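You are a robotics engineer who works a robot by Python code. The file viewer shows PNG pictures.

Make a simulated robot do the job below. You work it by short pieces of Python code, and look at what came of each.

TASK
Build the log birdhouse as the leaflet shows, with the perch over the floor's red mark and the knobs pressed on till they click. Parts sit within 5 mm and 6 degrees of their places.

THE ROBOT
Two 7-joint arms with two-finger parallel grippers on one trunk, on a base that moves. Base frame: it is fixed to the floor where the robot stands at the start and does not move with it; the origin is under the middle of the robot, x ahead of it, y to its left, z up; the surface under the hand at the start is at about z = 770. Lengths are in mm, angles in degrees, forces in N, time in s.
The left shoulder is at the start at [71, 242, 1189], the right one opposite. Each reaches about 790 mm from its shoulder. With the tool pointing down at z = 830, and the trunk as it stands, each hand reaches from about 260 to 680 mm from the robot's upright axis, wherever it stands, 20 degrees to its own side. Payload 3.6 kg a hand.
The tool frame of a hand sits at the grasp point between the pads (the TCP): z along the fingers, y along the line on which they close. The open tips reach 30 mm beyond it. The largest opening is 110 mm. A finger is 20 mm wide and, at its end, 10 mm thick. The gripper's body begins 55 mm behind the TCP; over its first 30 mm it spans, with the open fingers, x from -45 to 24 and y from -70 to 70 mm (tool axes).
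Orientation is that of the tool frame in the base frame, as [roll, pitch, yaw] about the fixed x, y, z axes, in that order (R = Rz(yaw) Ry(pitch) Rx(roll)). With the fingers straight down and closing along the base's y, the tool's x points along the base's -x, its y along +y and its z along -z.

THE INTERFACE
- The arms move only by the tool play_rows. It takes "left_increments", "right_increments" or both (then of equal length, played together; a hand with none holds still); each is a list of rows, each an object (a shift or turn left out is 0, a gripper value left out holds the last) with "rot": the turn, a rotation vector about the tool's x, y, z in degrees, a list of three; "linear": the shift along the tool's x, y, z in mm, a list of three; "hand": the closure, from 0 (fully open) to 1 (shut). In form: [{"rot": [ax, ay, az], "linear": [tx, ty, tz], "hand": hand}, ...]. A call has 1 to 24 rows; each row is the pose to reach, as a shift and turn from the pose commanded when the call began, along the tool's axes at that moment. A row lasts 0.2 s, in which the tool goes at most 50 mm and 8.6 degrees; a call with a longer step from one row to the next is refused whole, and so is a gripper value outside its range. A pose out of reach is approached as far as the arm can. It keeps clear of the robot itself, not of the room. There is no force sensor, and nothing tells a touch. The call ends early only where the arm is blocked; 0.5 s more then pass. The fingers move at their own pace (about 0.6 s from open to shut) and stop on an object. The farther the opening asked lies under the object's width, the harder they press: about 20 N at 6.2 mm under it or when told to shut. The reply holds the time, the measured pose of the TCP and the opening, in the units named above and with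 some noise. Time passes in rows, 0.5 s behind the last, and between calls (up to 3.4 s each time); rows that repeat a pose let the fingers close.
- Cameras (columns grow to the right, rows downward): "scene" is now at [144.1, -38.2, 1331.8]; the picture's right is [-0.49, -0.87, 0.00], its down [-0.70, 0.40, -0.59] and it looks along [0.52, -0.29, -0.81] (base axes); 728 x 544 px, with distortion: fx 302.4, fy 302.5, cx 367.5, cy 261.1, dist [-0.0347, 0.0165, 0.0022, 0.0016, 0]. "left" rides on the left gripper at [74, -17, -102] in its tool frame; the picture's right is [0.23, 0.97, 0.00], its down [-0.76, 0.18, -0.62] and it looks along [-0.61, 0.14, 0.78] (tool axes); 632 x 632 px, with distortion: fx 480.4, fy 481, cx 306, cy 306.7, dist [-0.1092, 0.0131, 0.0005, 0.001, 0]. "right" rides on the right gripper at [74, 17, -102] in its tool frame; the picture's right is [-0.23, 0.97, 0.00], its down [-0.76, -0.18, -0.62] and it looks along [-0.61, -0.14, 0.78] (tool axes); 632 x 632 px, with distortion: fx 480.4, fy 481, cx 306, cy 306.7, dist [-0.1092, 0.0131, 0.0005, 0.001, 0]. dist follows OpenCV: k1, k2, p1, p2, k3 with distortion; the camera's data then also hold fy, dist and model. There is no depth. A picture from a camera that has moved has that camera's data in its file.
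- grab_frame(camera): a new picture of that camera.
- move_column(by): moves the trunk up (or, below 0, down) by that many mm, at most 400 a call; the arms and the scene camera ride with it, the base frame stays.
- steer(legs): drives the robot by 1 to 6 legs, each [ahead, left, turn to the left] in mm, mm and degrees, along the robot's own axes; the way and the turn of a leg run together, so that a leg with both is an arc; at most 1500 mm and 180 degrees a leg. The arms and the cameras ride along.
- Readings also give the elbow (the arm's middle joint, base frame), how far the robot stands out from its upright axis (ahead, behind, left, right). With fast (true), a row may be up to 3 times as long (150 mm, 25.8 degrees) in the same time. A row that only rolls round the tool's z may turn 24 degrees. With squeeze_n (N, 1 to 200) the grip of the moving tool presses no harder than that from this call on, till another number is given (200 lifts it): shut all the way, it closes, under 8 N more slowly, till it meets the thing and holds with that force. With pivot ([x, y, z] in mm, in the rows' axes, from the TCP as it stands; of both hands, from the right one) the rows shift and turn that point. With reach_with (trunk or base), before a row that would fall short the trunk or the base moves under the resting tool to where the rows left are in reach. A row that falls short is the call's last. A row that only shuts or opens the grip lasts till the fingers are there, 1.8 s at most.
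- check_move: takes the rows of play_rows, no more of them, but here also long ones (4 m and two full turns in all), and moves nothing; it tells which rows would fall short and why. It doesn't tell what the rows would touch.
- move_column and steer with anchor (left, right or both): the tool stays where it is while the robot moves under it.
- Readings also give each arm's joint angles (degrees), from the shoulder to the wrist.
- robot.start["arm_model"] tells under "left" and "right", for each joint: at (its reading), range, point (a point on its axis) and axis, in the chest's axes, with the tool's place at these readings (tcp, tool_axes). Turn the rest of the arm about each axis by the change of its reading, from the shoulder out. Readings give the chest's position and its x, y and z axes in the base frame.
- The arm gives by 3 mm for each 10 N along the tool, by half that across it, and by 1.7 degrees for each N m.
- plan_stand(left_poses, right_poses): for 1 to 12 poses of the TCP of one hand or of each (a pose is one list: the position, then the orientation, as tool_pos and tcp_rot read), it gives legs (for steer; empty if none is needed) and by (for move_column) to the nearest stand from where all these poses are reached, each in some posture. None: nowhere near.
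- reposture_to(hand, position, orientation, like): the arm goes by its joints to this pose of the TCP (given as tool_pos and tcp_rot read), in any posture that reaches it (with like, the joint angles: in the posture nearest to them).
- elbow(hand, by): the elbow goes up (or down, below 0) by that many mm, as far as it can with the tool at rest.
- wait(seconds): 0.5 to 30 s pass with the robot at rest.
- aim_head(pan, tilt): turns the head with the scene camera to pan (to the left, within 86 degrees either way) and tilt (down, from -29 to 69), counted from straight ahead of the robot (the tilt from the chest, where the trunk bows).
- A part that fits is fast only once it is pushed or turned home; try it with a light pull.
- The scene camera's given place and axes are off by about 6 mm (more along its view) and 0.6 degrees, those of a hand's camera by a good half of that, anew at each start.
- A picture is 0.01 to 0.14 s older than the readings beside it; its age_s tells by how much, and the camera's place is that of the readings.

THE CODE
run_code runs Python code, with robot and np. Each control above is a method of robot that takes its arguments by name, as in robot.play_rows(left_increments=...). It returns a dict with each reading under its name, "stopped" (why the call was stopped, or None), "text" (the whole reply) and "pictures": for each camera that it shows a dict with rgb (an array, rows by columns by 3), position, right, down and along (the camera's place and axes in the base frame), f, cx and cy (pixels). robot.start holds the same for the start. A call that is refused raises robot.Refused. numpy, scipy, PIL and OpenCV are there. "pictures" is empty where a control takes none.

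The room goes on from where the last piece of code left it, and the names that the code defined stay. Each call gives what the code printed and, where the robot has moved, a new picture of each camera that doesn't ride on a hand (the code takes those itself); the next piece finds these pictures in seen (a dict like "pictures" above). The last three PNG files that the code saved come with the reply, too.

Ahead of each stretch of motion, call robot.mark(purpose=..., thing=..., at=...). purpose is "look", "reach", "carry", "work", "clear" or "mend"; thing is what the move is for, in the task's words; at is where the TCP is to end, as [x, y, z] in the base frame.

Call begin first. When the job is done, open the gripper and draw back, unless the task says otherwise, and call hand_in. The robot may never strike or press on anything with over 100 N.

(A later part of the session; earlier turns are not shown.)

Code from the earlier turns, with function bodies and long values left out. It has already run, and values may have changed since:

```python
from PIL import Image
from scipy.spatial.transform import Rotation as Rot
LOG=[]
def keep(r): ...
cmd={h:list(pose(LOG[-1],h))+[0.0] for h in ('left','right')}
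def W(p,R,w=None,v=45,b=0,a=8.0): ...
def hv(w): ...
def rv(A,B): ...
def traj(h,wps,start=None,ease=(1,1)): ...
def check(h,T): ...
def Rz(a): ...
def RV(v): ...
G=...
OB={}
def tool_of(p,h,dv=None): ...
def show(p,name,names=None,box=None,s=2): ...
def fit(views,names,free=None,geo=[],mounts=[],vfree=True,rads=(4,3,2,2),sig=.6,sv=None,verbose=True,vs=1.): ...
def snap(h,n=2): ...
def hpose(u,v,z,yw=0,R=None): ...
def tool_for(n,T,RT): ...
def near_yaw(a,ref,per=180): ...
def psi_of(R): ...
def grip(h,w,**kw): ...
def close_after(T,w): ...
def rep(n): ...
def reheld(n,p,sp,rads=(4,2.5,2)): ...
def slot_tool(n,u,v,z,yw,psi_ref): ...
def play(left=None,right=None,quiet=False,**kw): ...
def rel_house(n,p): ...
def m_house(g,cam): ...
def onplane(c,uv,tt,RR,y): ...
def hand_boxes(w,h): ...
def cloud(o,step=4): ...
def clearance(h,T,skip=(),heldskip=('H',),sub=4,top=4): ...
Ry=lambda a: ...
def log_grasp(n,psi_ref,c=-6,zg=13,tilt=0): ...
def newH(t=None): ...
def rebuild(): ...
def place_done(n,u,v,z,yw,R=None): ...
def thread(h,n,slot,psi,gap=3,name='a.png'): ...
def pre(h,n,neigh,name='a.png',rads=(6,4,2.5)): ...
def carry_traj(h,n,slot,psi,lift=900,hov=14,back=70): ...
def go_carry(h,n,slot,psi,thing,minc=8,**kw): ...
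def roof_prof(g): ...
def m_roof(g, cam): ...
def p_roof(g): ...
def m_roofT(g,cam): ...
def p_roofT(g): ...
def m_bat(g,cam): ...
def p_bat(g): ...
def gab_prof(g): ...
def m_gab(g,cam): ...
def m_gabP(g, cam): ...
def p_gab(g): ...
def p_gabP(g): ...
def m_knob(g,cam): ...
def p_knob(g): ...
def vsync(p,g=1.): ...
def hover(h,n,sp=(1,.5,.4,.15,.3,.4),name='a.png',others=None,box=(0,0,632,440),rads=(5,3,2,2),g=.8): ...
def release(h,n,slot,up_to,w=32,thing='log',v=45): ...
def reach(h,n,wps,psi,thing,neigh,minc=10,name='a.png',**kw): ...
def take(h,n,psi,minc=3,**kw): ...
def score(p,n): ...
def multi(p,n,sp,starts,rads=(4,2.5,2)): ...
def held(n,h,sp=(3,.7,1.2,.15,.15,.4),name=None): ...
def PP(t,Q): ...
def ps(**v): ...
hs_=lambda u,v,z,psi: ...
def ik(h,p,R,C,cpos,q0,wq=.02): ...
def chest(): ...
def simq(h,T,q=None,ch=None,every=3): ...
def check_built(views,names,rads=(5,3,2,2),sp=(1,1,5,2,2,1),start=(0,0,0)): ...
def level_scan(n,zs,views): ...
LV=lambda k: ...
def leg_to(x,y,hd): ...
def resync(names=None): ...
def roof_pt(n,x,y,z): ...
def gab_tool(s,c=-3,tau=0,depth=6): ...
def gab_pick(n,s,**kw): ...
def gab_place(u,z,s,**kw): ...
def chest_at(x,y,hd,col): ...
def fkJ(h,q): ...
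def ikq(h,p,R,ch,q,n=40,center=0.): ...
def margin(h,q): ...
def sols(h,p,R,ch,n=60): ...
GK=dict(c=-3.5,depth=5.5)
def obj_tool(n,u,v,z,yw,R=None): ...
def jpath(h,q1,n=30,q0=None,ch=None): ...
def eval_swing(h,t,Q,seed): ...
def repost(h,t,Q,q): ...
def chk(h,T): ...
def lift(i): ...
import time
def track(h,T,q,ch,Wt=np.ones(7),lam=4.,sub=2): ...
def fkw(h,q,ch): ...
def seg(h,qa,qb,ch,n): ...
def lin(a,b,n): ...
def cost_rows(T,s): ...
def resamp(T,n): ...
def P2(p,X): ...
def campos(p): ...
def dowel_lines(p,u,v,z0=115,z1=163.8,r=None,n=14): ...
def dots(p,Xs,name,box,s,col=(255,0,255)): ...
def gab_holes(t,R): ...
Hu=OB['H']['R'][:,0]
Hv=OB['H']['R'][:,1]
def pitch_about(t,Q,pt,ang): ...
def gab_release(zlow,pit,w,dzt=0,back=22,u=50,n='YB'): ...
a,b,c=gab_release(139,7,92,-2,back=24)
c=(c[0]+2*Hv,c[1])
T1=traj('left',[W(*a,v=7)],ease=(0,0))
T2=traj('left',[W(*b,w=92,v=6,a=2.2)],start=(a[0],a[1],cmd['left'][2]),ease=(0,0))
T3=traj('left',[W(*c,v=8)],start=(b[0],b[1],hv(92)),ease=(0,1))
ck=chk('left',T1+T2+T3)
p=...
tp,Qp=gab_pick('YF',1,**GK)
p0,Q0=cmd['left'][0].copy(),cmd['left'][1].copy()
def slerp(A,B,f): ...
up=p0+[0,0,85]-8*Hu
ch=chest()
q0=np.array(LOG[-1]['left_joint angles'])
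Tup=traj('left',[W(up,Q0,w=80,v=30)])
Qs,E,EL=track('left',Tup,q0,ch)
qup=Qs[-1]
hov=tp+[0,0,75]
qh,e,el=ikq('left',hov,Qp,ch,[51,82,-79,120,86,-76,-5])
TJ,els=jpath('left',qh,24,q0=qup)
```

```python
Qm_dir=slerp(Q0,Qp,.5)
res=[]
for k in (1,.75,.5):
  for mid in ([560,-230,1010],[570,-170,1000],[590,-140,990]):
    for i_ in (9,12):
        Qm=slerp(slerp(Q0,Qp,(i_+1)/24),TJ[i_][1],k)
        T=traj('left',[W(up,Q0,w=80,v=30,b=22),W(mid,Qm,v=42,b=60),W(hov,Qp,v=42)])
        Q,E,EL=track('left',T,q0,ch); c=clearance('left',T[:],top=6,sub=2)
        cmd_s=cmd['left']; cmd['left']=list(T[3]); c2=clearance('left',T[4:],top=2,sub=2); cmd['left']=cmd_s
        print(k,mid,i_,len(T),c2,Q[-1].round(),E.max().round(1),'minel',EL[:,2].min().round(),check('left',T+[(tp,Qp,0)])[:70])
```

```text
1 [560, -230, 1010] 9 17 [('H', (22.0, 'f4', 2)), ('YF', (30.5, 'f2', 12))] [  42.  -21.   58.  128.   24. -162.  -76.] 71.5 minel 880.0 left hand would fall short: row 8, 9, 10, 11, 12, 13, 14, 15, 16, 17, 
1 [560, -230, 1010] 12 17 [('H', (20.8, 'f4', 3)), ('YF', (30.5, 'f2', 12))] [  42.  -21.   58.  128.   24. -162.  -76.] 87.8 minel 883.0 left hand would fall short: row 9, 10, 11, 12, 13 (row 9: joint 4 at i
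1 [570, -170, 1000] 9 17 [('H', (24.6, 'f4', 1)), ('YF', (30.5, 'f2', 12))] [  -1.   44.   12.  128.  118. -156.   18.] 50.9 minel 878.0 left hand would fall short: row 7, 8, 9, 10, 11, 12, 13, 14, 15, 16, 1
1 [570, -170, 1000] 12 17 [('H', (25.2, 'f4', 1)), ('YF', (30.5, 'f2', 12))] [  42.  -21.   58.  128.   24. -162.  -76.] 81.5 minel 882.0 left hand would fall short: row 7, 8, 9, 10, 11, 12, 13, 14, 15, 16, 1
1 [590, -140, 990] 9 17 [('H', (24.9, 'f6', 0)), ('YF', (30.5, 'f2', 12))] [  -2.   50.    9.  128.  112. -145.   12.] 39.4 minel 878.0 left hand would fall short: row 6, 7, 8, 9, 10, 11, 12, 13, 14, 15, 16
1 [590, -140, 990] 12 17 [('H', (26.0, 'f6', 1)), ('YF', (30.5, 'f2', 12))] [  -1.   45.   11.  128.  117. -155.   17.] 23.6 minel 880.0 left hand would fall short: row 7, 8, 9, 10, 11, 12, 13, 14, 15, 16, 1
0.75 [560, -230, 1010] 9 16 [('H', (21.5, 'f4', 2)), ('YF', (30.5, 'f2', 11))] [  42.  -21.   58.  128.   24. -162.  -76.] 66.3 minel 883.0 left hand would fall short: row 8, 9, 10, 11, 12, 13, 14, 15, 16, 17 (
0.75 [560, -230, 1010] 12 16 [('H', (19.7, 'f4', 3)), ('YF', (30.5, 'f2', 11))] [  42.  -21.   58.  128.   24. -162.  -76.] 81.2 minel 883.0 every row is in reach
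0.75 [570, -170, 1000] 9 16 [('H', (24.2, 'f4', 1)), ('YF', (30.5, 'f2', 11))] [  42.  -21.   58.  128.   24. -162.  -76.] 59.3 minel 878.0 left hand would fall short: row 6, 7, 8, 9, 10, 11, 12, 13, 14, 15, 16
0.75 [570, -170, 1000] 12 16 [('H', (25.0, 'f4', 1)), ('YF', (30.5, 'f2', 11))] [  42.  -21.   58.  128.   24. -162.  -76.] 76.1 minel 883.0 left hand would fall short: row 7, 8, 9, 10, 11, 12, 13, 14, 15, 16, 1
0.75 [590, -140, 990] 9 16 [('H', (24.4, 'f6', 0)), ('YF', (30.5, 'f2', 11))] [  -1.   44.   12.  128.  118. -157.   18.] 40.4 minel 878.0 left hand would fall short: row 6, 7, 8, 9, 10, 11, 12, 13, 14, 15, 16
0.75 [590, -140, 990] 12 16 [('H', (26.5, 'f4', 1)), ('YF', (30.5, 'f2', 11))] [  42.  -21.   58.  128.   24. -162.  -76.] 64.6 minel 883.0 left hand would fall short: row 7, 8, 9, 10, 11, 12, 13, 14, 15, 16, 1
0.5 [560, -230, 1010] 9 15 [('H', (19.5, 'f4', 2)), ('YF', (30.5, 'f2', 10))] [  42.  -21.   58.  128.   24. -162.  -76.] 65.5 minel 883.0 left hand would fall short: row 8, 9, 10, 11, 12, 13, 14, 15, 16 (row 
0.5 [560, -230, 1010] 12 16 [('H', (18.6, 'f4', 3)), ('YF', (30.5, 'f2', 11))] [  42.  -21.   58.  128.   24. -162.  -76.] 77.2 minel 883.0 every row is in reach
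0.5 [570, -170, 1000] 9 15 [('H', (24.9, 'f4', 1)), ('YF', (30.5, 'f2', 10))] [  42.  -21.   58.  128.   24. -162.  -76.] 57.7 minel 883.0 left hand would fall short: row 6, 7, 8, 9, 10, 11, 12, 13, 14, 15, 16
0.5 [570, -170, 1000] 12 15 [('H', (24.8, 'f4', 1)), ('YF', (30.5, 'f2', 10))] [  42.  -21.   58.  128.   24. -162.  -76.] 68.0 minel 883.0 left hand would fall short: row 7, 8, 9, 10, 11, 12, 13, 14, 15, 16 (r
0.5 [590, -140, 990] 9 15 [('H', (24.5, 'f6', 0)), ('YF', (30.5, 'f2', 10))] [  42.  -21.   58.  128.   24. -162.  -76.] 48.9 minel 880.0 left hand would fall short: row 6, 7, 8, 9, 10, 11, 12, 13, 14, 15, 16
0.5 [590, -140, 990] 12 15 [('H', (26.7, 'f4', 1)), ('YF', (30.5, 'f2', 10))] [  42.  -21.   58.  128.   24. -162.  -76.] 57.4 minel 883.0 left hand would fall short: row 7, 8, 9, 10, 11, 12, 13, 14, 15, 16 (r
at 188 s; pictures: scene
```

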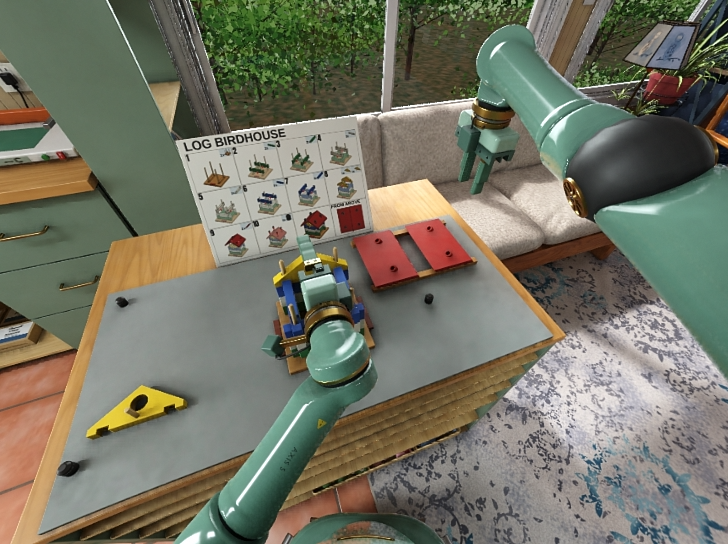

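```python
def swivel(h,p,R,ch,q,sgn,n=200,step=1.5,tz=None):
    C,cp=ch; out=[]; q=np.array(q,float); prev=None
    for i in range(n):
        P,A,J,pt=fkJ(h,q); nv=np.linalg.svd(J)[2][-1]
        if prev is None:
            e0=C@pt[3]; e1=C@fkJ(h,q+nv*.5)[3][3]; nv*=np.sign((e1-e0)[1])*sgn
        else: nv*=np.sign(nv@prev)
        prev=nv; q,e,el=ikq(h,p,R,ch,q+nv*step)
        if e>1 or margin(h,q)<2: break
        out.append((q.copy(),el.copy()))
        if tz is not None and el[2]>tz: break
    return out
for via,f in [(up,0),(up+[15,40,10],.15),(up+[30,90,5],.3)]:
    Qv=slerp(Q0,Qp,f)
    T=traj('left',([W(up,Q0,w=80,v=30,b=22)] if f else [])+[W(via,Qv,w=80,v=42)]); Q,E,EL=track('left',T,q0,ch); print('via',via.round(),Q[-1].round(),EL[-1].round())
    S=swivel('left',via,Qv,ch,Q[-1],1); print('  out:',[s[1].round().tolist() for s in S[0:40:4]], S[-1][0].round(),S[-1][1].round())
    for tz in (960,1000,1050):
        s=next((s for s in S if s[1][2]>tz),None)
        if s is None: continue
        T2=traj('left',[W([590,-130,1000],slerp(Q0,Qp,.6),b=50),W(hov,Qp)],start=(via,Qv,hv(80))); Q2,E2,EL2=track('left',T2+[(tp,Qp,0)],s[0],ch); print('  ',tz,s[0].round(),len(T2),'->',Q2[-1].round(),E2.max().round(1),EL2[-1].round(),'J4max',Q2[:,3].max().round())
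```

```text
via [ 555. -305. 1032.] [ 13. -10. -39. 120. -45. -82. -24.] [275. -52. 891.]
  out: [[279.0, -51.0, 890.0], [292.0, -47.0, 890.0], [306.0, -42.0, 890.0], [319.0, -39.0, 891.0], [332.0, -35.0, 892.0], [345.0, -32.0, 894.0], [358.0, -29.0, 897.0], [370.0, -27.0, 900.0], [381.0, -25.0, 904.0], [393.0, -23.0, 908.0]] [  62.   19.  -85.  120.   41. -162.   63.] [ 521.  -29. 1014.]
   960 [  48.   16.  -71.  119.   10. -139.   32.] 12 -> [  27.  -21.   53.  120.   28. -147.  -74.] 61.7 [ 326. -101.  915.] J4max 140.0
   1000 [  58.   18.  -81.  120.   32. -156.   54.] 12 -> [  -6.   42.    6.  120.   89. -130.   -7.] 57.5 [354. 229. 956.] J4max 140.0
via [ 570. -265. 1042.] [ 12. -16. -30. 129. -28. -92. -39.] [261. -77. 900.]
  out: [[265.0, -76.0, 899.0], [278.0, -69.0, 896.0], [291.0, -63.0, 895.0], [304.0, -56.0, 894.0], [316.0, -51.0, 894.0], [329.0, -45.0, 894.0], [341.0, -40.0, 895.0], [354.0, -35.0, 897.0], [365.0, -31.0, 900.0], [377.0, -27.0, 903.0]] [  55.   23.  -69.  129.   50. -161.   53.] [514.   6. 995.]
   960 [  46.   19.  -60.  129.   32. -149.   33.] 11 -> [  27.  -21.   53.  120.   28. -147.  -74.] 60.8 [ 326. -101.  915.] J4max 140.0
via [ 585. -215. 1037.] [  15.  -21.  -18.  136.  -11. -107.  -49.] [ 265. -102.  911.]
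  out: [[267.0, -101.0, 910.0], [278.0, -92.0, 906.0], [289.0, -84.0, 903.0], [300.0, -76.0, 900.0], [311.0, -68.0, 899.0], [322.0, -60.0, 898.0], [333.0, -53.0, 897.0], [344.0, -46.0, 898.0], [354.0, -39.0, 898.0], [364.0, -32.0, 900.0]] [  42.   24.  -47.  136.   59. -162.   39.] [483.  35. 960.]
at 188 s; pictures: none, as the robot has not moved
```

```python
seen_=set()
for l in LOG:
    k=tuple(np.round(np.array(l['chest position'])/15).astype(int))
    if k not in seen_: seen_.add(k); print(l['time'],l['robot x, y, heading'],l['chest position'],l['chest axes'][0],l['trunk travel left (down, up)'])
def try_path(h,wps,q,ch,start=None,tail=[]):
    T=traj(h,wps,start=start); Q,E,EL=track(h,T+tail,q,ch); return T,Q,E,EL
t0=time.time(); good=[]
rg=np.random.default_rng(1)
while time.time()-t0<40:
    v1=np.array([rg.uniform(560,720),rg.uniform(-330,-180),rg.uniform(1010,1080)]); f1=rg.uniform(0.1,.9); Q1=Rz(rg.uniform(-60,20))@slerp(Q0,Qp,f1)
    v2=np.array([rg.uniform(560,760),rg.uniform(-160,0),rg.uniform(880,1000)]); Q2=Rz(rg.uniform(-40,20))@slerp(Q0,Qp,rg.uniform(f1,1))
    T,Q,E,EL=try_path('left',[W(up,Q0,w=80,v=30,b=22),W(v1,Q1,b=60),W(v2,Q2,b=60),W(hov,Qp)],q0,ch)
    mg=min(margin('left',q) for q in Q)
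    good.append((E.max()<1 and mg>5,len(T),round(mg),v1.round(),v2.round(),Q[-1].round(),EL[-1].round(),Q1,Q2))
print(len(good),sum(g[0] for g in good))
for g in sorted([g for g in good if g[0]],key=lambda g:g[1])[:10]: print(g[1:7],(g[7][:,2]*100).round(),(g[8][:,2]*100).round())
```

```text
4.5 [56.8, -184.4, -8.7] [99.4, -172.2, 1195.9] [0.98, -0.1492, -0.1317] [-307.0, 456.0]
90.2 [89.7, -155.9, -30.3] [132.9, -159.9, 1195.9] [0.853, -0.505, -0.1317] [-307.0, 456.0]
92.6 [89.7, -155.9, -30.3] [172.1, -184.7, 1077.0] [0.8307, -0.4942, -0.2562] [-187.0, 576.0]
100.9 [89.8, -155.9, -30.3] [172.9, -185.6, 1076.5] [0.8302, -0.494, -0.2582] [-187.0, 576.0]
81 2
(19, 14, array([ 703., -267., 1029.]), array([ 716., -157.,  900.]), array([  -3.,   53.,    8.,  128.,  110., -138.,    9.]), array([ 393.,  257., 1001.])) [ 65. -70. -28.] [ 48. -30. -82.]
(21, 10, array([ 622., -246., 1053.]), array([749., -56., 950.]), array([  -2.,   47.,   11.,  128.,  115., -151.,   15.]), array([382., 237., 975.])) [ 67. -53. -53.] [ 57. -59. -57.]
at 188 s; pictures: none, as the robot has not moved
```

```python
bx,by,bh=LOG[-1]['robot x, y, heading']
tf,Qf=gab_place(-50,G['dz']+20,1,**GK); tfl,_=gab_place(-50,118,1,**GK); print(tf,tfl)
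def morph(h,q,pose,ch0,col0,col1,n=8,ride=False):
    for f in np.linspace(0,1,n+1)[1:]:
        c=col0+(col1-col0)*f; chx=chest_at(bx,by,bh,c)
        q=track(h,[(pose[0]+([0,0,c-col0] if ride else 0),pose[1],0)],q,chx)[0][-1]
    return q,chx
def rpt(tag,h,T,Q,E,EL): print(tag,len(T),'end',Q[-1].round(),'E',E.max().round(1),'mg',round(min(margin(h,q) for q in Q)),'J4max',Q[:,3].max().round(),'el',EL[-1].round(),'minel',EL[:,2].min().round())
for col in (0,60,125,200):
    q,chx=morph('left',qup,(up,Q0),ch,0,col) if col else (qup,ch)
    print('col',col,q.round())
    for mid,f in [([580,-180,1000],.6),([640,-200,1010],.6),([640,-200,1010],.9)]:
        T,Q,E,EL=try_path('left',[W(mid,slerp(Q0,Qp,f),b=60),W(hov,Qp)],q,chx,start=(up,Q0,hv(80)),tail=[(tp,Qp,0)]); rpt('  out',"left",T,Q,E,EL)
    qp_,e,el=ikq('left',tp,Qp,chx,[51,82,-79,120,86,-76,-5]); print('  pick',qp_.round(),el.round())
    for mid,f in [([560,-100,930],.3),([520,-180,980],.5),([560,-170,980],.3)]:
        T,Q,E,EL=try_path('left',[W(tp+[0,0,50],Qp,b=25),W(mid,slerp(Qp,Qf,f),b=60),W(tf,Qf)],qp_,chx,start=(tp,Qp,hv(48)),tail=[(tfl,Qf,0)]); rpt('  carry',"left",T,Q,E,EL)
```

```text
[ 483.07 -292.77  994.14] [ 483.07 -292.77  926.34]
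col 0 [ 13. -10. -39. 120. -45. -82. -24.]
  out 13 end [  27.  -21.   53.  120.   28. -147.  -74.] E 66.6 mg 2 J4max 138.0 el [ 326. -101.  915.] minel 892.0
  out 14 end [  27.  -21.   53.  120.   28. -147.  -74.] E 53.2 mg 2 J4max 131.0 el [ 326. -101.  915.] minel 892.0
  out 16 end [  27.  -21.   53.  120.   28. -147.  -74.] E 115.7 mg 2 J4max 128.0 el [ 326. -101.  915.] minel 893.0
  pick [ 51.  82. -79. 120.  86. -76.  -5.] [ 472.  274. 1137.]
  carry 14 end [ 102.  -21. -145.  108.  128. -162.  161.] E 51.5 mg 2 J4max 142.0 el [ 453. -217. 1190.] minel 1050.0
  carry 14 end [ 102.  -21. -145.  108.  128. -162.  161.] E 51.5 mg 2 J4max 142.0 el [ 453. -217. 1190.] minel 1082.0
  carry 15 end [ 102.  -21. -145.  108.  128. -162.  161.] E 51.5 mg 2 J4max 139.0 el [ 453. -217. 1190.] minel 1110.0
col 60 [  9.  -6. -38. 109. -48. -77. -13.]
  out 13 end [  10.   -7.   36.  107.   41. -136.  -58.] E 4.0 mg 2 J4max 128.0 el [285.  -1. 944.] minel 944.0
  out 14 end [  12.  -10.   39.  107.   37. -135.  -62.] E 3.1 mg 2 J4max 122.0 el [286. -16. 947.] minel 947.0
  out 16 end [   8.   -5.   34.  107.   44. -137.  -54.] E 23.1 mg 2 J4max 118.0 el [283.  12. 942.] minel 942.0
  pick [ 46.  73. -83. 107.  81. -70.  -9.] [ 467.  257. 1160.]
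  carry 14 end [  46.   12. -103.   94.   19. -152.   78.] E 0.5 mg 5 J4max 134.0 el [ 441.  -23. 1014.] minel 1014.0
  carry 14 end [  47.   11. -105.   94.   23. -155.   82.] E 1.3 mg 2 J4max 137.0 el [ 445.  -28. 1018.] minel 1018.0
  carry 15 end [  47.   11. -105.   94.   23. -155.   82.] E 2.6 mg 2 J4max 130.0 el [ 445.  -28. 1018.] minel 1018.0
col 125 [  8.  -4. -38.  95. -53. -72.   1.]
  out 13 end [   5.   -0.   29.   90.   35. -115.  -61.] E 0.4 mg 8 J4max 117.0 el [ 277.   43. 1009.] minel 1009.0
  out 14 end [   5.   -1.   30.   90.   34. -115.  -61.] E 0.5 mg 10 J4max 109.0 el [ 277.   40. 1009.] minel 1009.0
  out 16 end [   7.   -3.   33.   90.   31. -115.  -65.] E 2.8 mg 2 J4max 106.0 el [ 277.   26. 1010.] minel 1010.0
  pick [ 41.  62. -86.  91.  79. -62. -16.] [ 458.  231. 1185.]
  carry 14 end [  36.    8. -100.   75.    0. -130.   71.] E 0.3 mg 24 J4max 120.0 el [ 387.  -19. 1061.] minel 1061.0
  carry 14 end [  38.    7. -104.   75.    6. -133.   75.] E 0.5 mg 20 J4max 124.0 el [ 394.  -26. 1067.] minel 1067.0
  carry 15 end [  40.    7. -107.   75.   11. -136.   79.] E 0.3 mg 20 J4max 118.0 el [ 400.  -32. 1074.] minel 1074.0
col 200 [  9.  -4. -38.  73. -61. -68.  19.]
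  out 13 end [  4.  12.  12.  65.  36. -91. -59.] E 0.3 mg 20 J4max 100.0 el [ 301.  100. 1097.] minel 1087.0
  out 14 end [  4.  12.  12.  65.  36. -91. -59.] E 0.3 mg 20 J4max 91.0 el [ 300.   98. 1097.] minel 1091.0
  out 16 end [  5.   8.  19.  65.  30. -91. -64.] E 0.2 mg 13 J4max 89.0 el [ 296.   79. 1095.] minel 1091.0
  pick [ 35.  48. -88.  65.  83. -52. -30.] [ 435.  184. 1213.]
  carry 14 end [  26.   -5.  -98.   40.  -15. -107.   74.] E 0.5 mg 18 J4max 101.0 el [ 305.  -51. 1128.] minel 1128.0
  carry 14 end [  27.   -5. -101.   40.  -11. -108.   76.] E 0.5 mg 18 J4max 106.0 el [ 309.  -54. 1131.] minel 1131.0
  carry 15 end [  29.   -5. -105.   40.   -6. -110.   78.] E 0.5 mg 18 J4max 101.0 el [ 312.  -57. 1134.] minel 1134.0
at 188 s; pictures: none, as the robot has not moved
```

```python
up1=p0+[0,0,62]-4*Hu
T=traj('left',[W(up1,Q0,w=80,v=24)],ease=(1,1)); print(len(T),clearance('left',T))
cs=cmd['left']; cmd['left']=list(T[-1]); print(clearance('left',T[-1:])); cmd['left']=cs
robot.mark(purpose='clear',thing='plain gable',at=(up1+[0,0,150]).round().tolist())
play(left=T)
r=keep(robot.move_column(by=150)); print(r['text'])
for h in ('left','right'):
    pp=snap(h,1); t,R=tool_of(pp,h); print(h,t,t-cmd[h][0]); cmd[h][0],cmd[h][1]=t,R
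```

```text
4 [('H', (4.8, 'box', 0)), ('B1', (9.8, 'f6', 0)), ('YB', (11.2, 'f2', 1)), ('B2', (13.0, 'f2', 0))]
[('YB', (16.5, 'f2', 0)), ('H', (18.4, 'body', 0)), ('B4', (49.3, 'f4', 0)), ('B3', (49.9, 'f4', 0))]
190.0 left [ 558.29 -305.37 1009.99] err [-0.6   0.57  1.1 ] [-0.04  0.24 -0.05] grip 79.7 q [14.3, -4.6, -41.7, 117.4, -41.8, -86.3, -15.9]
time: 192.4
left_tool_pos: [559.4, -305.0, 1159.2]
left_tcp_rot: [96.6, 0.2, 79.8]
left_grip_width: 79.7
left_joint angles: [14.4, -4.9, -39.5, 110.7, -39.4, -84.6, -14.6]
left_elbow: [290.9, -47.7, 1045.4]
right_tool_pos: [549.2, -649.7, 1239.9]
right_tcp_rot: [-172.9, -3.2, -100.4]
right_grip_width: 33.6
right_joint angles: [95.2, -0.9, -23.3, 10.0, 62.3, -116.0, -66.6]
right_elbow: [271.0, -525.5, 1384.7]
trunk travel left (down, up): [-457.0, 306.0]
robot x, y, heading: [89.7, -155.9, -30.3]
stands out: [699.0, 326.0, 323.0, 300.0]
chest position: [104.0, -138.3, 1346.3]
chest axes: [[0.8608, -0.5077, -0.0349], [0.5074, 0.8615, -0.0167], [0.0386, -0.0033, 0.9993]]
head pan, tilt: [0.0, 47.9]
the right hand was carried 22.0 mm aside
left [ 559.69 -306.13 1160.  ] [  0.81  -0.19 151.11]
right [ 549.99 -649.42 1239.49] [-17.71   9.53 208.89]
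at 192 s; pictures: scene
```

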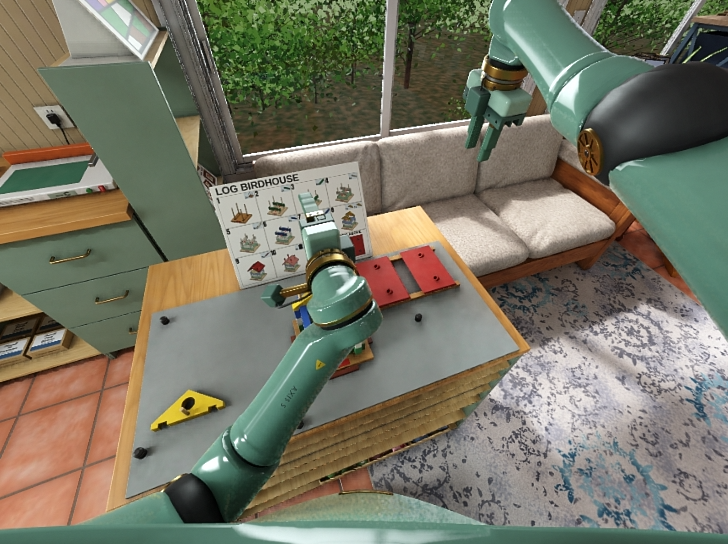

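```python
ch=chest(); q0=np.array(LOG[-1]['left_joint angles']); p0,Q0=cmd['left'][0].copy(),cmd['left'][1].copy()
hov=tp+[0,0,70]
cands=[]
for mid,f in [([575,-150,1020],.5),([590,-190,1030],.6),([600,-200,1020],.75),([570,-120,1000],.8)]:
    T,Q,E,EL=try_path('left',[W(mid,slerp(Q0,Qp,f),b=80),W(hov,Qp)],q0,ch,tail=[(tp,Qp,0)]); rpt('out',"left",T,Q,E,EL); cands.append(T)
    T2,Q2,E2,EL2=try_path('left',[W(tp+[0,0,50],Qp,b=25),W([540,-140,960],slerp(Qp,Qf,.4),b=60),W(tf,Qf)],Q[-1],ch,start=(tp,Qp,hv(48)),tail=[(tfl,Qf,0)]); rpt('  carry',"left",T2,Q2,E2,EL2)
    print('  ',clearance('left',T,top=3),chk('left',resamp(T,11)+[(tp,Qp,0)]+resamp(T2,11)+[(tfl,Qf,0)]))
```

```text
out 12 end [   1.    7.   20.   89.   41. -109.  -55.] E 0.1 mg 18 J4max 125.0 el [ 282.   84. 1032.] minel 1029.0
  carry 14 end [ -0.  -8. -39.  70. -87. -74.  39.] E 0.4 mg 15 J4max 121.0 el [ 218.   -2. 1036.] minel 1028.0
   [('YF', (25.5, 'f2', 11)), ('H', (60.5, 'f4', 4)), ('B4', (64.3, 'f2', 4))] every row is in reach
out 13 end [   3.    1.   27.   89.   35. -109.  -61.] E 0.0 mg 9 J4max 119.0 el [ 279.   56. 1030.] minel 1030.0
  carry 14 end [ -3. -11. -34.  70. -95. -69.  39.] E 0.3 mg 11 J4max 121.0 el [ 202.   -9. 1039.] minel 1030.0
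   [('YF', (25.5, 'f2', 12)), ('H', (52.0, 'f4', 5)), ('B4', (59.0, 'f2', 6))] every row is in reach
out 15 end [   5.   -2.   30.   89.   31. -109.  -65.] E 0.0 mg 2 J4max 116.0 el [ 278.   40. 1031.] minel 1031.0
  carry 14 end [ -4. -13. -30.  70. -99. -67.  40.] E 0.3 mg 7 J4max 121.0 el [ 193.  -13. 1041.] minel 1031.0
   [('YF', (25.5, 'f2', 14)), ('H', (47.6, 'f4', 7)), ('B4', (57.2, 'f2', 7))] every row is in reach
out 14 end [   4.   -0.   29.   89.   33. -109.  -63.] E 0.0 mg 4 J4max 124.0 el [ 278.   48. 1031.] minel 1031.0
  carry 14 end [ -3. -12. -32.  70. -97. -68.  40.] E 0.3 mg 9 J4max 121.0 el [ 197.  -11. 1040.] minel 1031.0
   [('YF', (25.5, 'f2', 13)), ('H', (54.2, 'f4', 5)), ('K3', (68.2, 'f2', 13))] every row is in reach
at 192 s; pictures: scene
```

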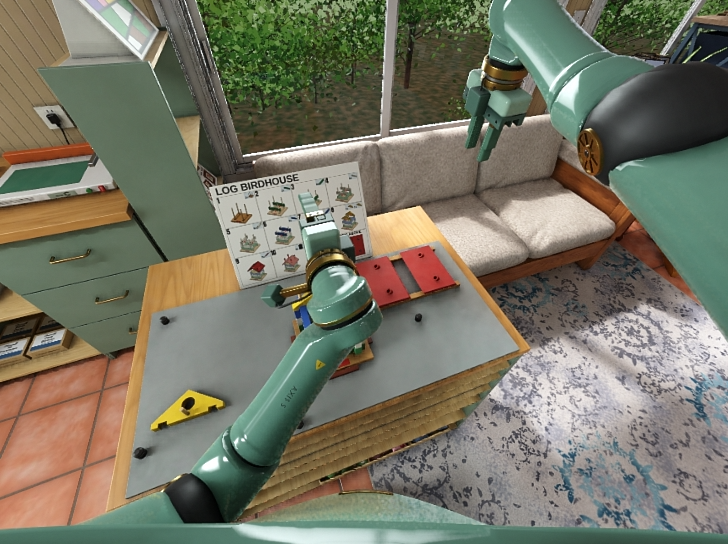

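```python
robot.mark(purpose='reach',thing='perch gable',at=tp.round().tolist())
play(left=cands[0])
p=snap('left'); show(p,'a.png',box=(0,0,632,440),s=2.3)
```

```text
195.8 left [561.99  38.14 883.79] err [-3.91  1.56  3.46] [-0.21 -0.11  0.21] grip 79.7 q [1.1, 4.7, 23.7, 103.5, 51.7, -131.2, -44.4]
at 196 s; pictures: scene, a.png
```

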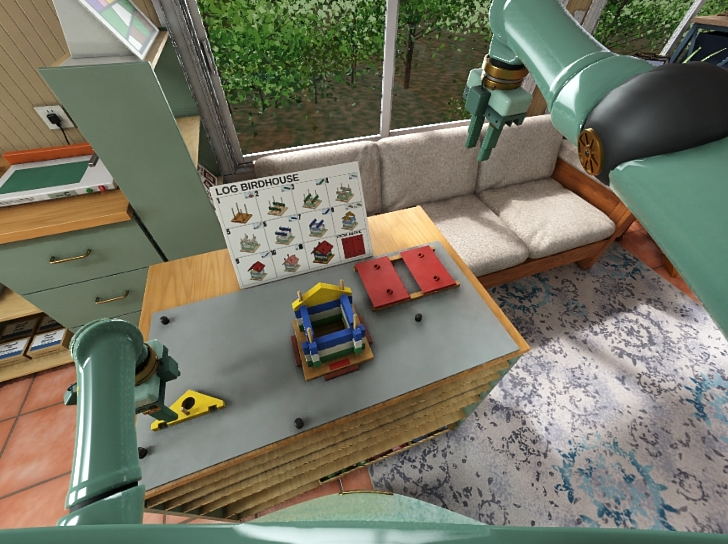

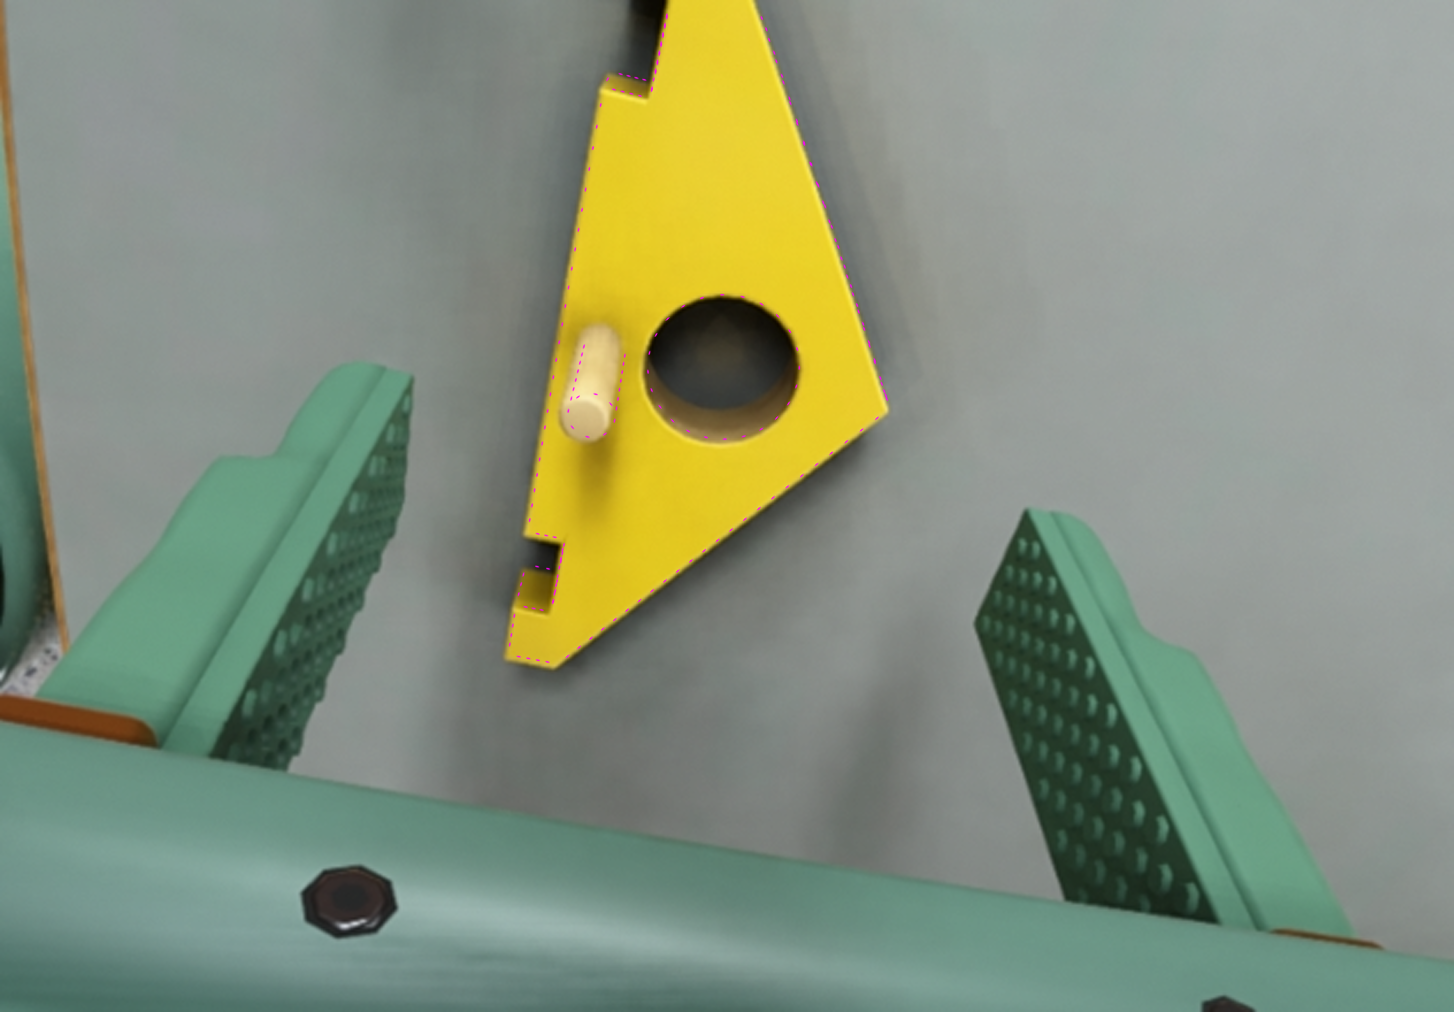

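```python
p=pre('left','YF',[],name=None)
tp,Qp=gab_pick('YF',1,**GK)
T=traj('left',[W(tp+[0,0,30],Qp,v=24,b=5),W(tp,Qp,v=16)]); print(len(T),tp-cmd['left'][0],clearance('left',T),chk('left',T))
r=play(left=T)
p=pre('left','YF',[],name='a.png'); print(gab_pick('YF',1,**GK)[0]-cmd['left'][0])
```

```text
n 177 med|r| 0.18 in 0.89
left 195.8 [ 0.   -0.   -1.7   0.05  0.03  0.  ] [0.93 0.93 0.34 0.11 0.11 0.12]
YF [534.83  38.7    8.  ] -100.25 moved [-0.43  0.16  0.  ]
5 [  3.53  -1.52 -71.68] [('table', (2.5, '', 4)), ('YF', (9.5, 'f4', 4)), ('K3', (65.1, 'f6', 3))] every row is in reach
197.3 left [565.08  34.68 810.41] err [-0.39 -2.03  0.07] [-0.08 -0.05  0.24] grip 79.7 q [-0.2, 9.1, 17.5, 88.7, 43.0, -108.3, -52.3]
n 165 med|r| 0.3 in 0.8
left 197.3 [-0.01  0.   -0.99  0.04  0.05 -0.  ] [0.93 0.93 0.22 0.11 0.1  0.12]
YF [535.37  38.62   8.  ] -100.34 moved [ 0.54 -0.07  0.  ]
[1.03 1.83 0.98]
at 197 s; pictures: scene, a.png
```

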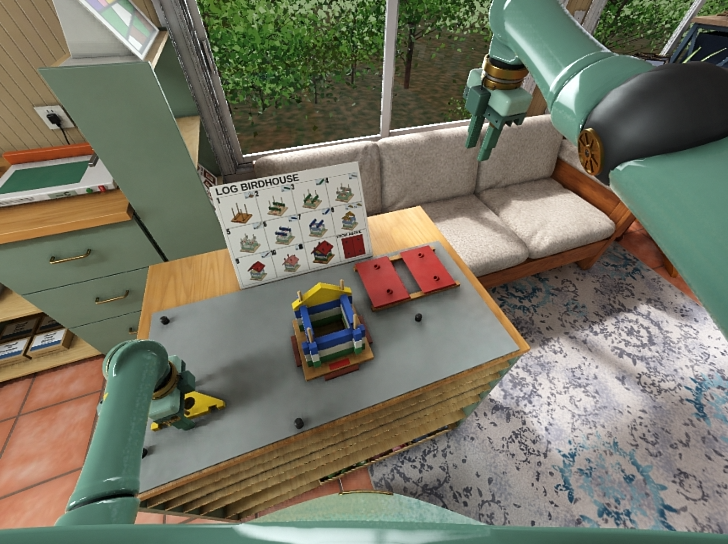

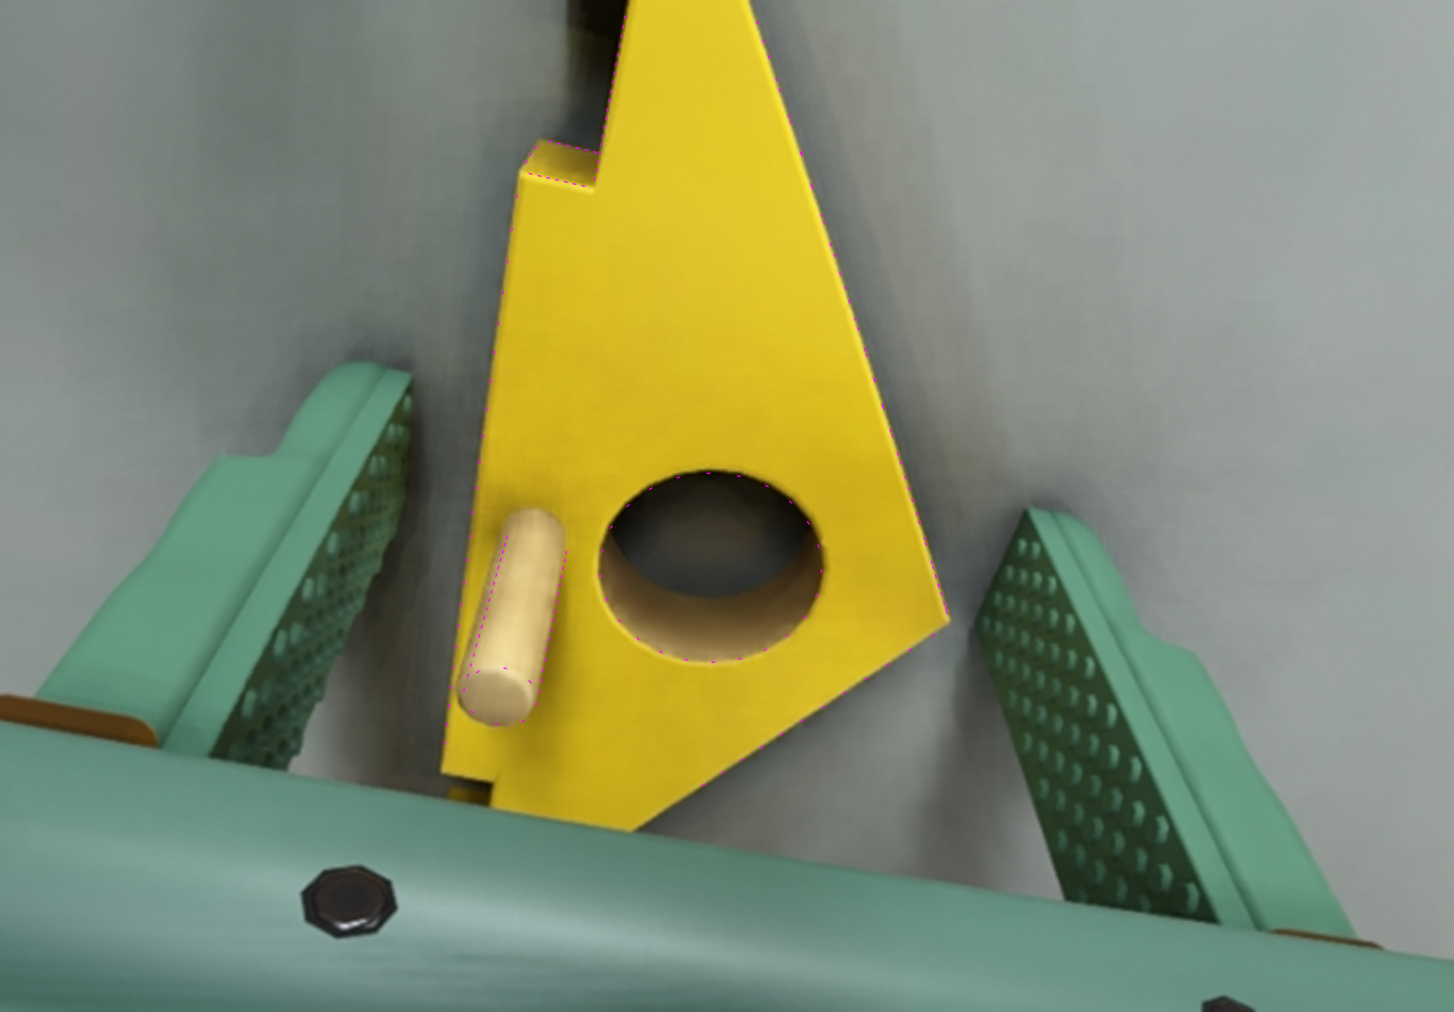

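```python
r=play(left=grip('left',48)); 
p=held('YF','left',sp=(3,1.5,1.2,.2,.2,.6),name='a.png')
```

```text
198.0 left [566.54  33.84 809.1 ] err [ 1.56 -0.92 -0.26] [ 0.11 -0.   -0.27] grip 59.8 q [-0.1, 9.2, 17.4, 88.6, 43.1, -108.3, -52.5]
scores [0.8, 0.8, 0.79, 0.62, 0.44, 0.39, 0.38]
YF in hand [ -1.89 -30.51  23.22] [ 89.99   0.04 179.93] sd [0.35 0.08 0.49 0.15 0.19 0.11]
at 198 s; pictures: scene, a.png
```

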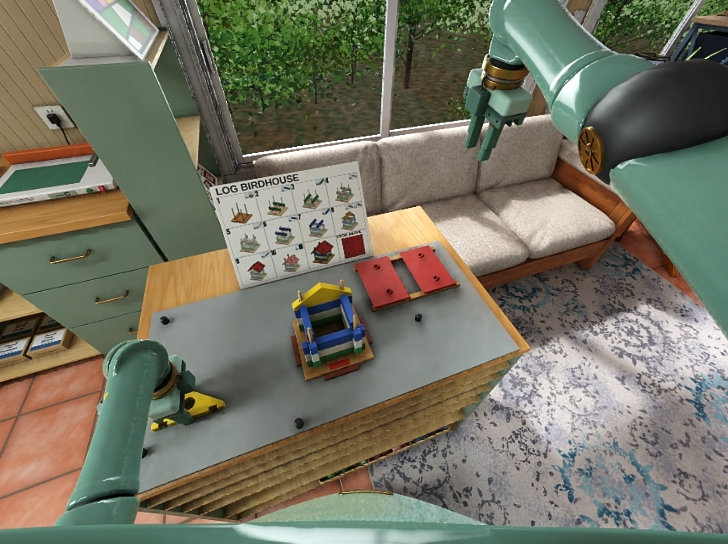

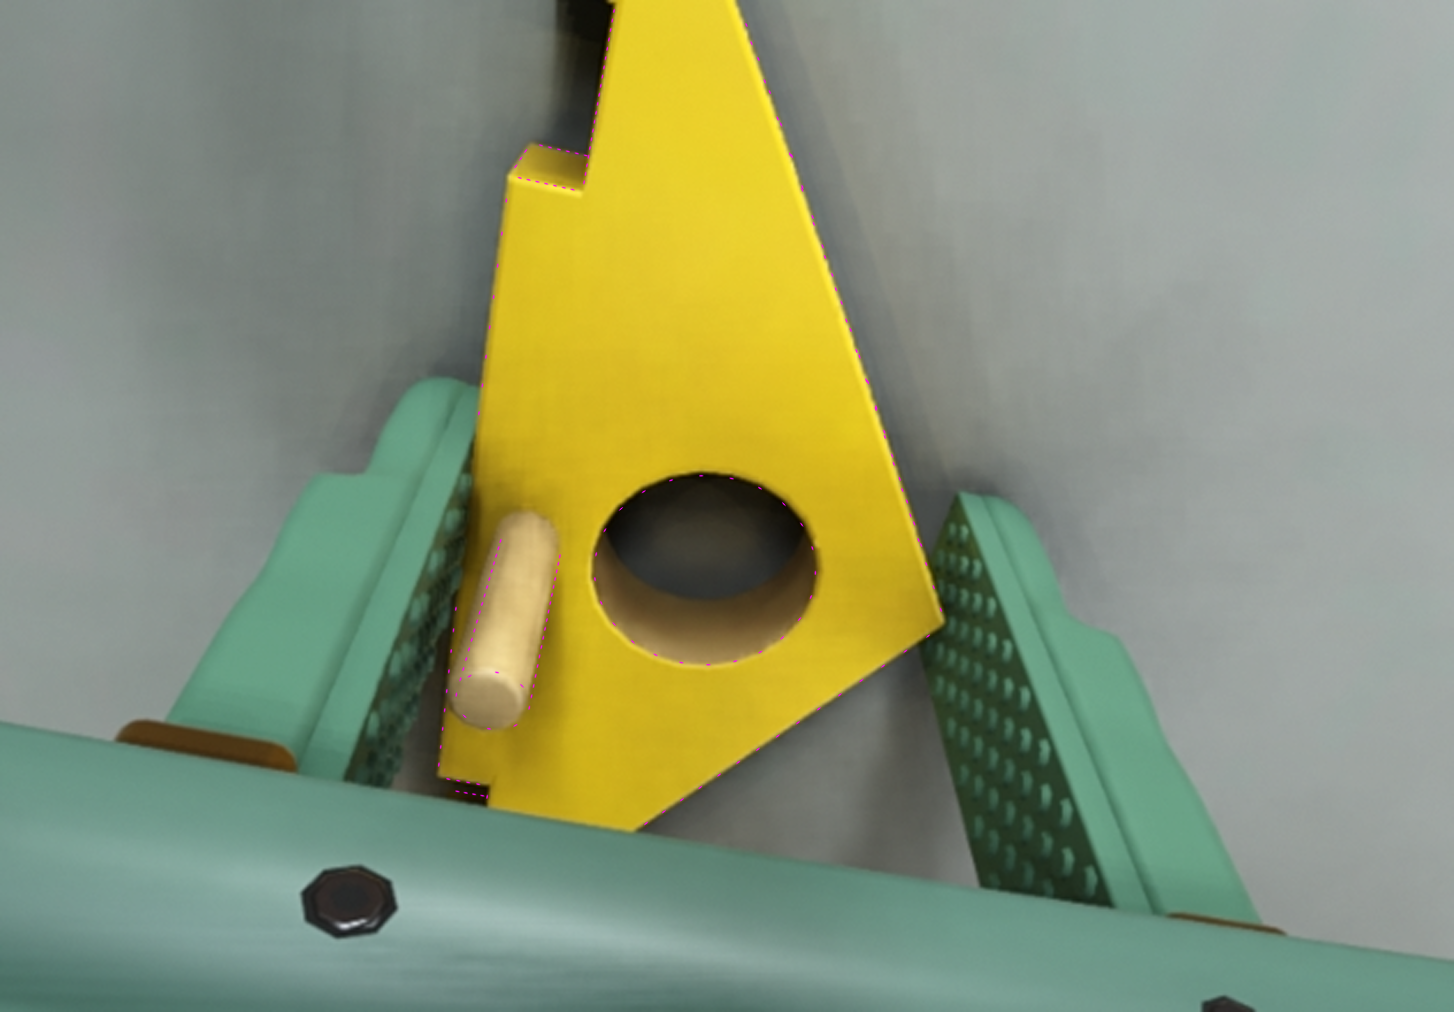

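```python
ch=chest(); q0=np.array(LOG[-1]['left_joint angles']); p0,Q0=cmd['left'][0].copy(),cmd['left'][1].copy()
tf,Qf=obj_tool('YF',-50,0,G['dz']+20,-90); tfl,_=obj_tool('YF',-50,0,118,-90); print(tf,tfl)
cands=[]
for mid,f in [([530,-100,960],.5),([510,-140,985],.7),([530,-130,990],.5)]:
    T,Q,E,EL=try_path('left',[W(p0+[0,0,45],Q0,v=25,b=22),W(mid,slerp(Q0,Qf,f),v=40,b=70),W(tf+[0,0,14],Qf,v=36,b=12),W(tf,Qf,v=20)],q0,ch,tail=[(tfl,Qf,0)]); rpt('carry',"left",T,Q,E,EL); cands.append(T)
    print('  ',clearance('left',T,heldskip=(),top=4),chk('left',T+[(tfl,Qf,0),(tfl-60*Hu,Qf,0)]))
```

```text
[ 484.03 -294.64  994.14] [ 484.03 -294.64  926.34]
carry 15 end [ -2. -11. -34.  69. -94. -69.  39.] E 0.4 mg 12 J4max 125.0 el [ 203.  -11. 1039.] minel 1029.0
   [('H', (-3.1, '*YF2', 10)), ('table', (4.5, '', 0)), ('B4', (25.6, '*YF2', 9)), ('K3', (25.7, '*YF1', 0))] every row is in reach
carry 16 end [ -3. -13. -31.  69. -99. -67.  40.] E 0.5 mg 9 J4max 126.0 el [ 195.  -15. 1041.] minel 1030.0
   [('H', (4.1, '*YF2', 11)), ('table', (4.5, '', 0)), ('K3', (25.7, '*YF1', 0)), ('B4', (30.0, '*YF2', 10))] every row is in reach
carry 15 end [  0.  -8. -39.  69. -86. -74.  39.] E 0.4 mg 15 J4max 127.0 el [ 219.   -4. 1036.] minel 1029.0
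   [('table', (4.5, '', 0)), ('H', (5.0, '*YF2', 9)), ('K3', (25.7, '*YF1', 0)), ('B4', (31.7, '*YF2', 8))] every row is in reach
at 198 s; pictures: scene
```

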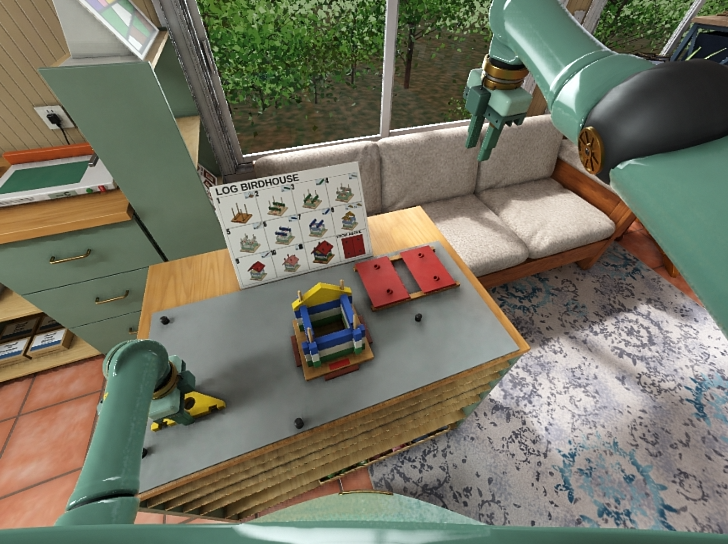

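```python
tf,Qf=obj_tool('YF',-50,0,G['dz']+14,-90)
T,Q,E,EL=try_path('left',[W(p0+[0,0,45],Q0,v=25,b=22),W([525,-110,1020],slerp(Q0,Qf,.55),v=40,b=70),W(tf+[0,0,26],Qf,v=36,b=14),W(tf,Qf,v=16)],q0,ch,tail=[(tfl,Qf,0)]); rpt('carry',"left",T,Q,E,EL)
c=clearance('left',T[:-2],heldskip=(),top=4); ck=chk('left',T+[(tfl,Qf,0),(tfl-60*Hu,Qf,0)]); print(c,ck)
if 'every row' in ck and dict(c).get('H',(99,))[0]>15:
    robot.mark(purpose='carry',thing='perch gable',at=tfl.round().tolist())
    play(left=T)
    p=snap('left'); show(p,'a.png',box=(0,0,632,440),s=2.3)
```

```text
carry 16 end [ -1.  -9. -38.  69. -89. -73.  39.] E 0.4 mg 11 J4max 133.0 el [ 215.   -6. 1036.] minel 1029.0
[('table', (4.5, '', 0)), ('H', (22.2, '*YF2', 9)), ('K3', (25.7, '*YF1', 0)), ('B4', (49.8, '*YF2', 8))] every row is in reach
202.1 left [ 484.27 -293.28  987.67] err [ 0.25  1.36 -0.47] [ 0.08  0.48 -0.33] grip 59.8 q [0.5, -1.8, -46.5, 86.7, -71.2, -78.5, 24.5]
at 202 s; pictures: scene, a.png
```

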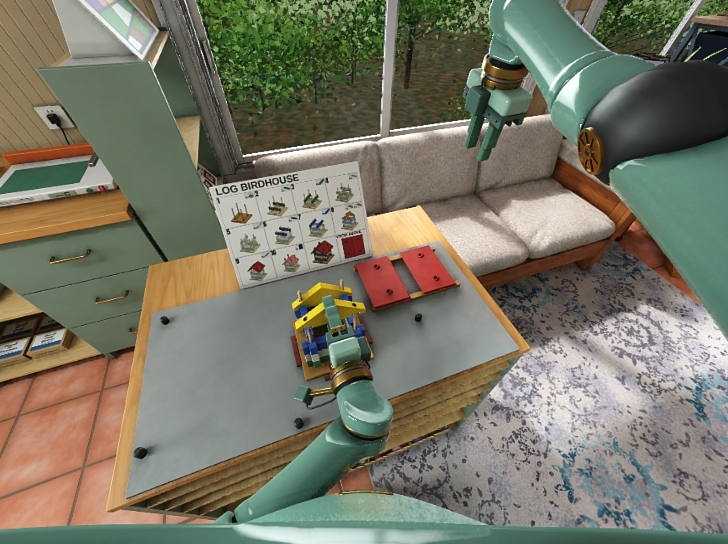

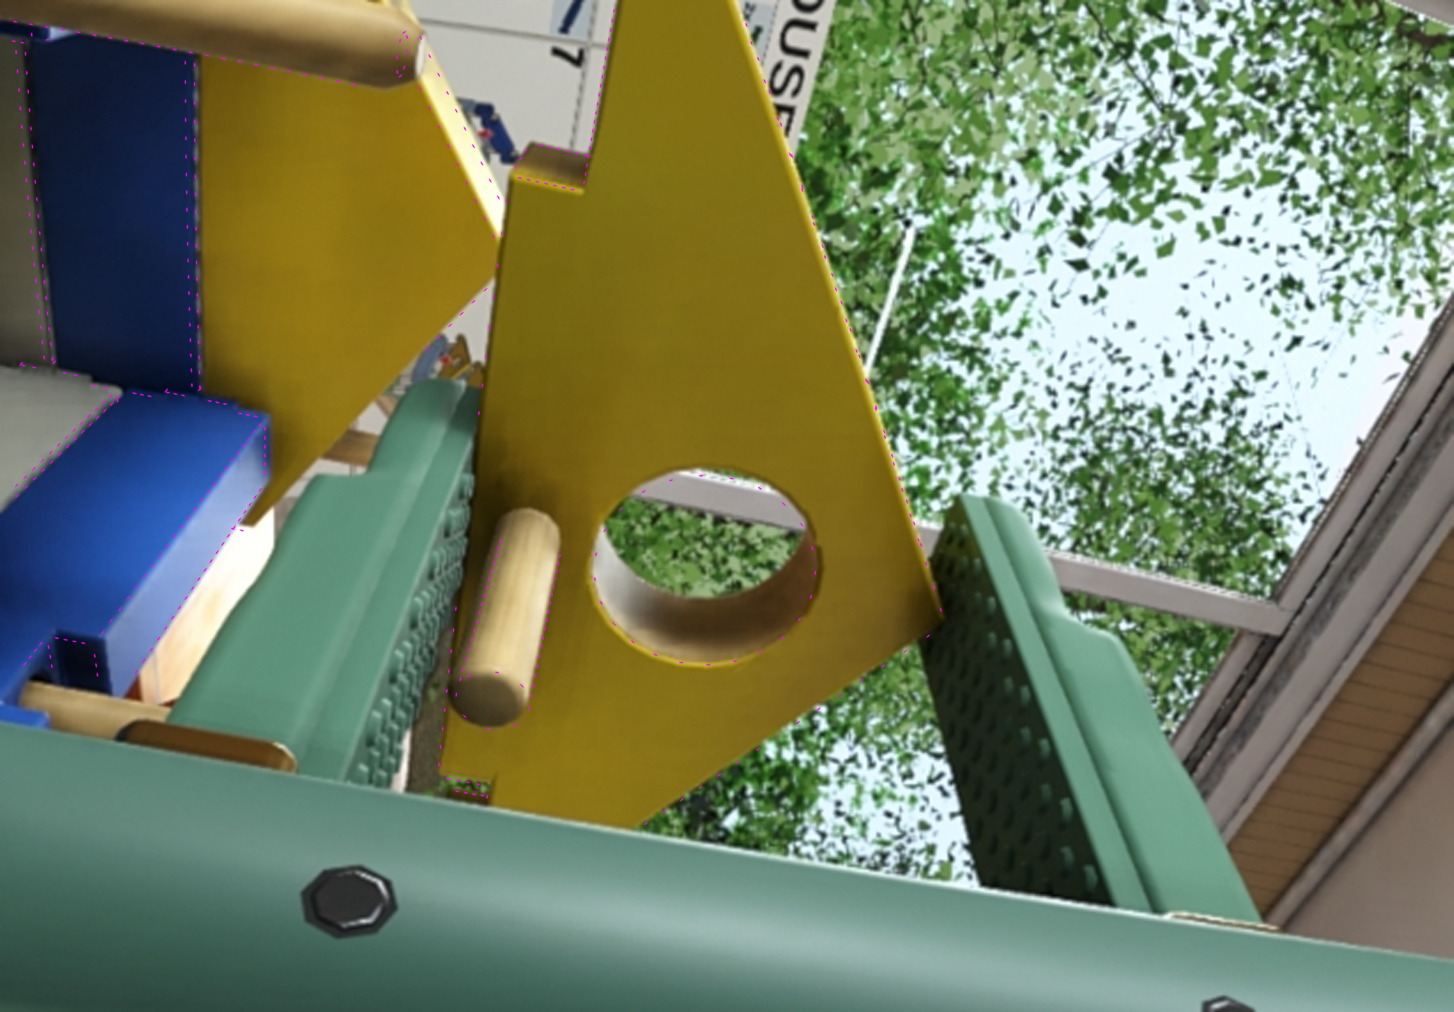

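```python
p=snap('left'); HN=['H','B1','B2','B3','B4','W2','W3','W1','YB']
fit([p],HN,free=[],rads=(8,5,3,2),verbose=2,vs=1.5)
o=OB['YF']; o['t0']=o['t'].copy(); o['R0']=o['R'].copy(); o['sp']=[1,.7,1,.3,.5,.5]; p['objs']=dict(OB); fit([p],['YF'],vfree=False,rads=(3,2,2)); rep('YF')
print('rel',*rel_house('YF',p))
X=np.r_[dowel_lines(p,-50,50),dowel_lines(p,-50,-50),dowel_lines(p,50,-50,z0=135)]
o1=dots(p,X,None,(0,240,140,340),8); o2=dots(p,X,None,(70,0,210,60),8); o3=dots(p,X,None,(70,170,210,220),8); Image.fromarray(np.r_[o2,o3,o1]).save('a.png')
show(p,'b.png',box=(0,0,632,440),s=2.3)
```

```text
n 234 med|r| 0.51 in 0.59
left 202.1 [-0.77  0.42 -0.69 -0.04  0.01 -0.08] [0.39 0.2  0.32 0.08 0.07 0.07]
n 163 med|r| 0.39 in 0.67
YF in hand [ -1.8  -30.61  23.61] [  90.08    0.22 -179.86] sd [0.11 0.06 0.22 0.16 0.2  0.09]
rel [-50.83   1.42 178.38] [ -0.4    0.16 -90.59]
at 202 s; pictures: a.png, b.png
```

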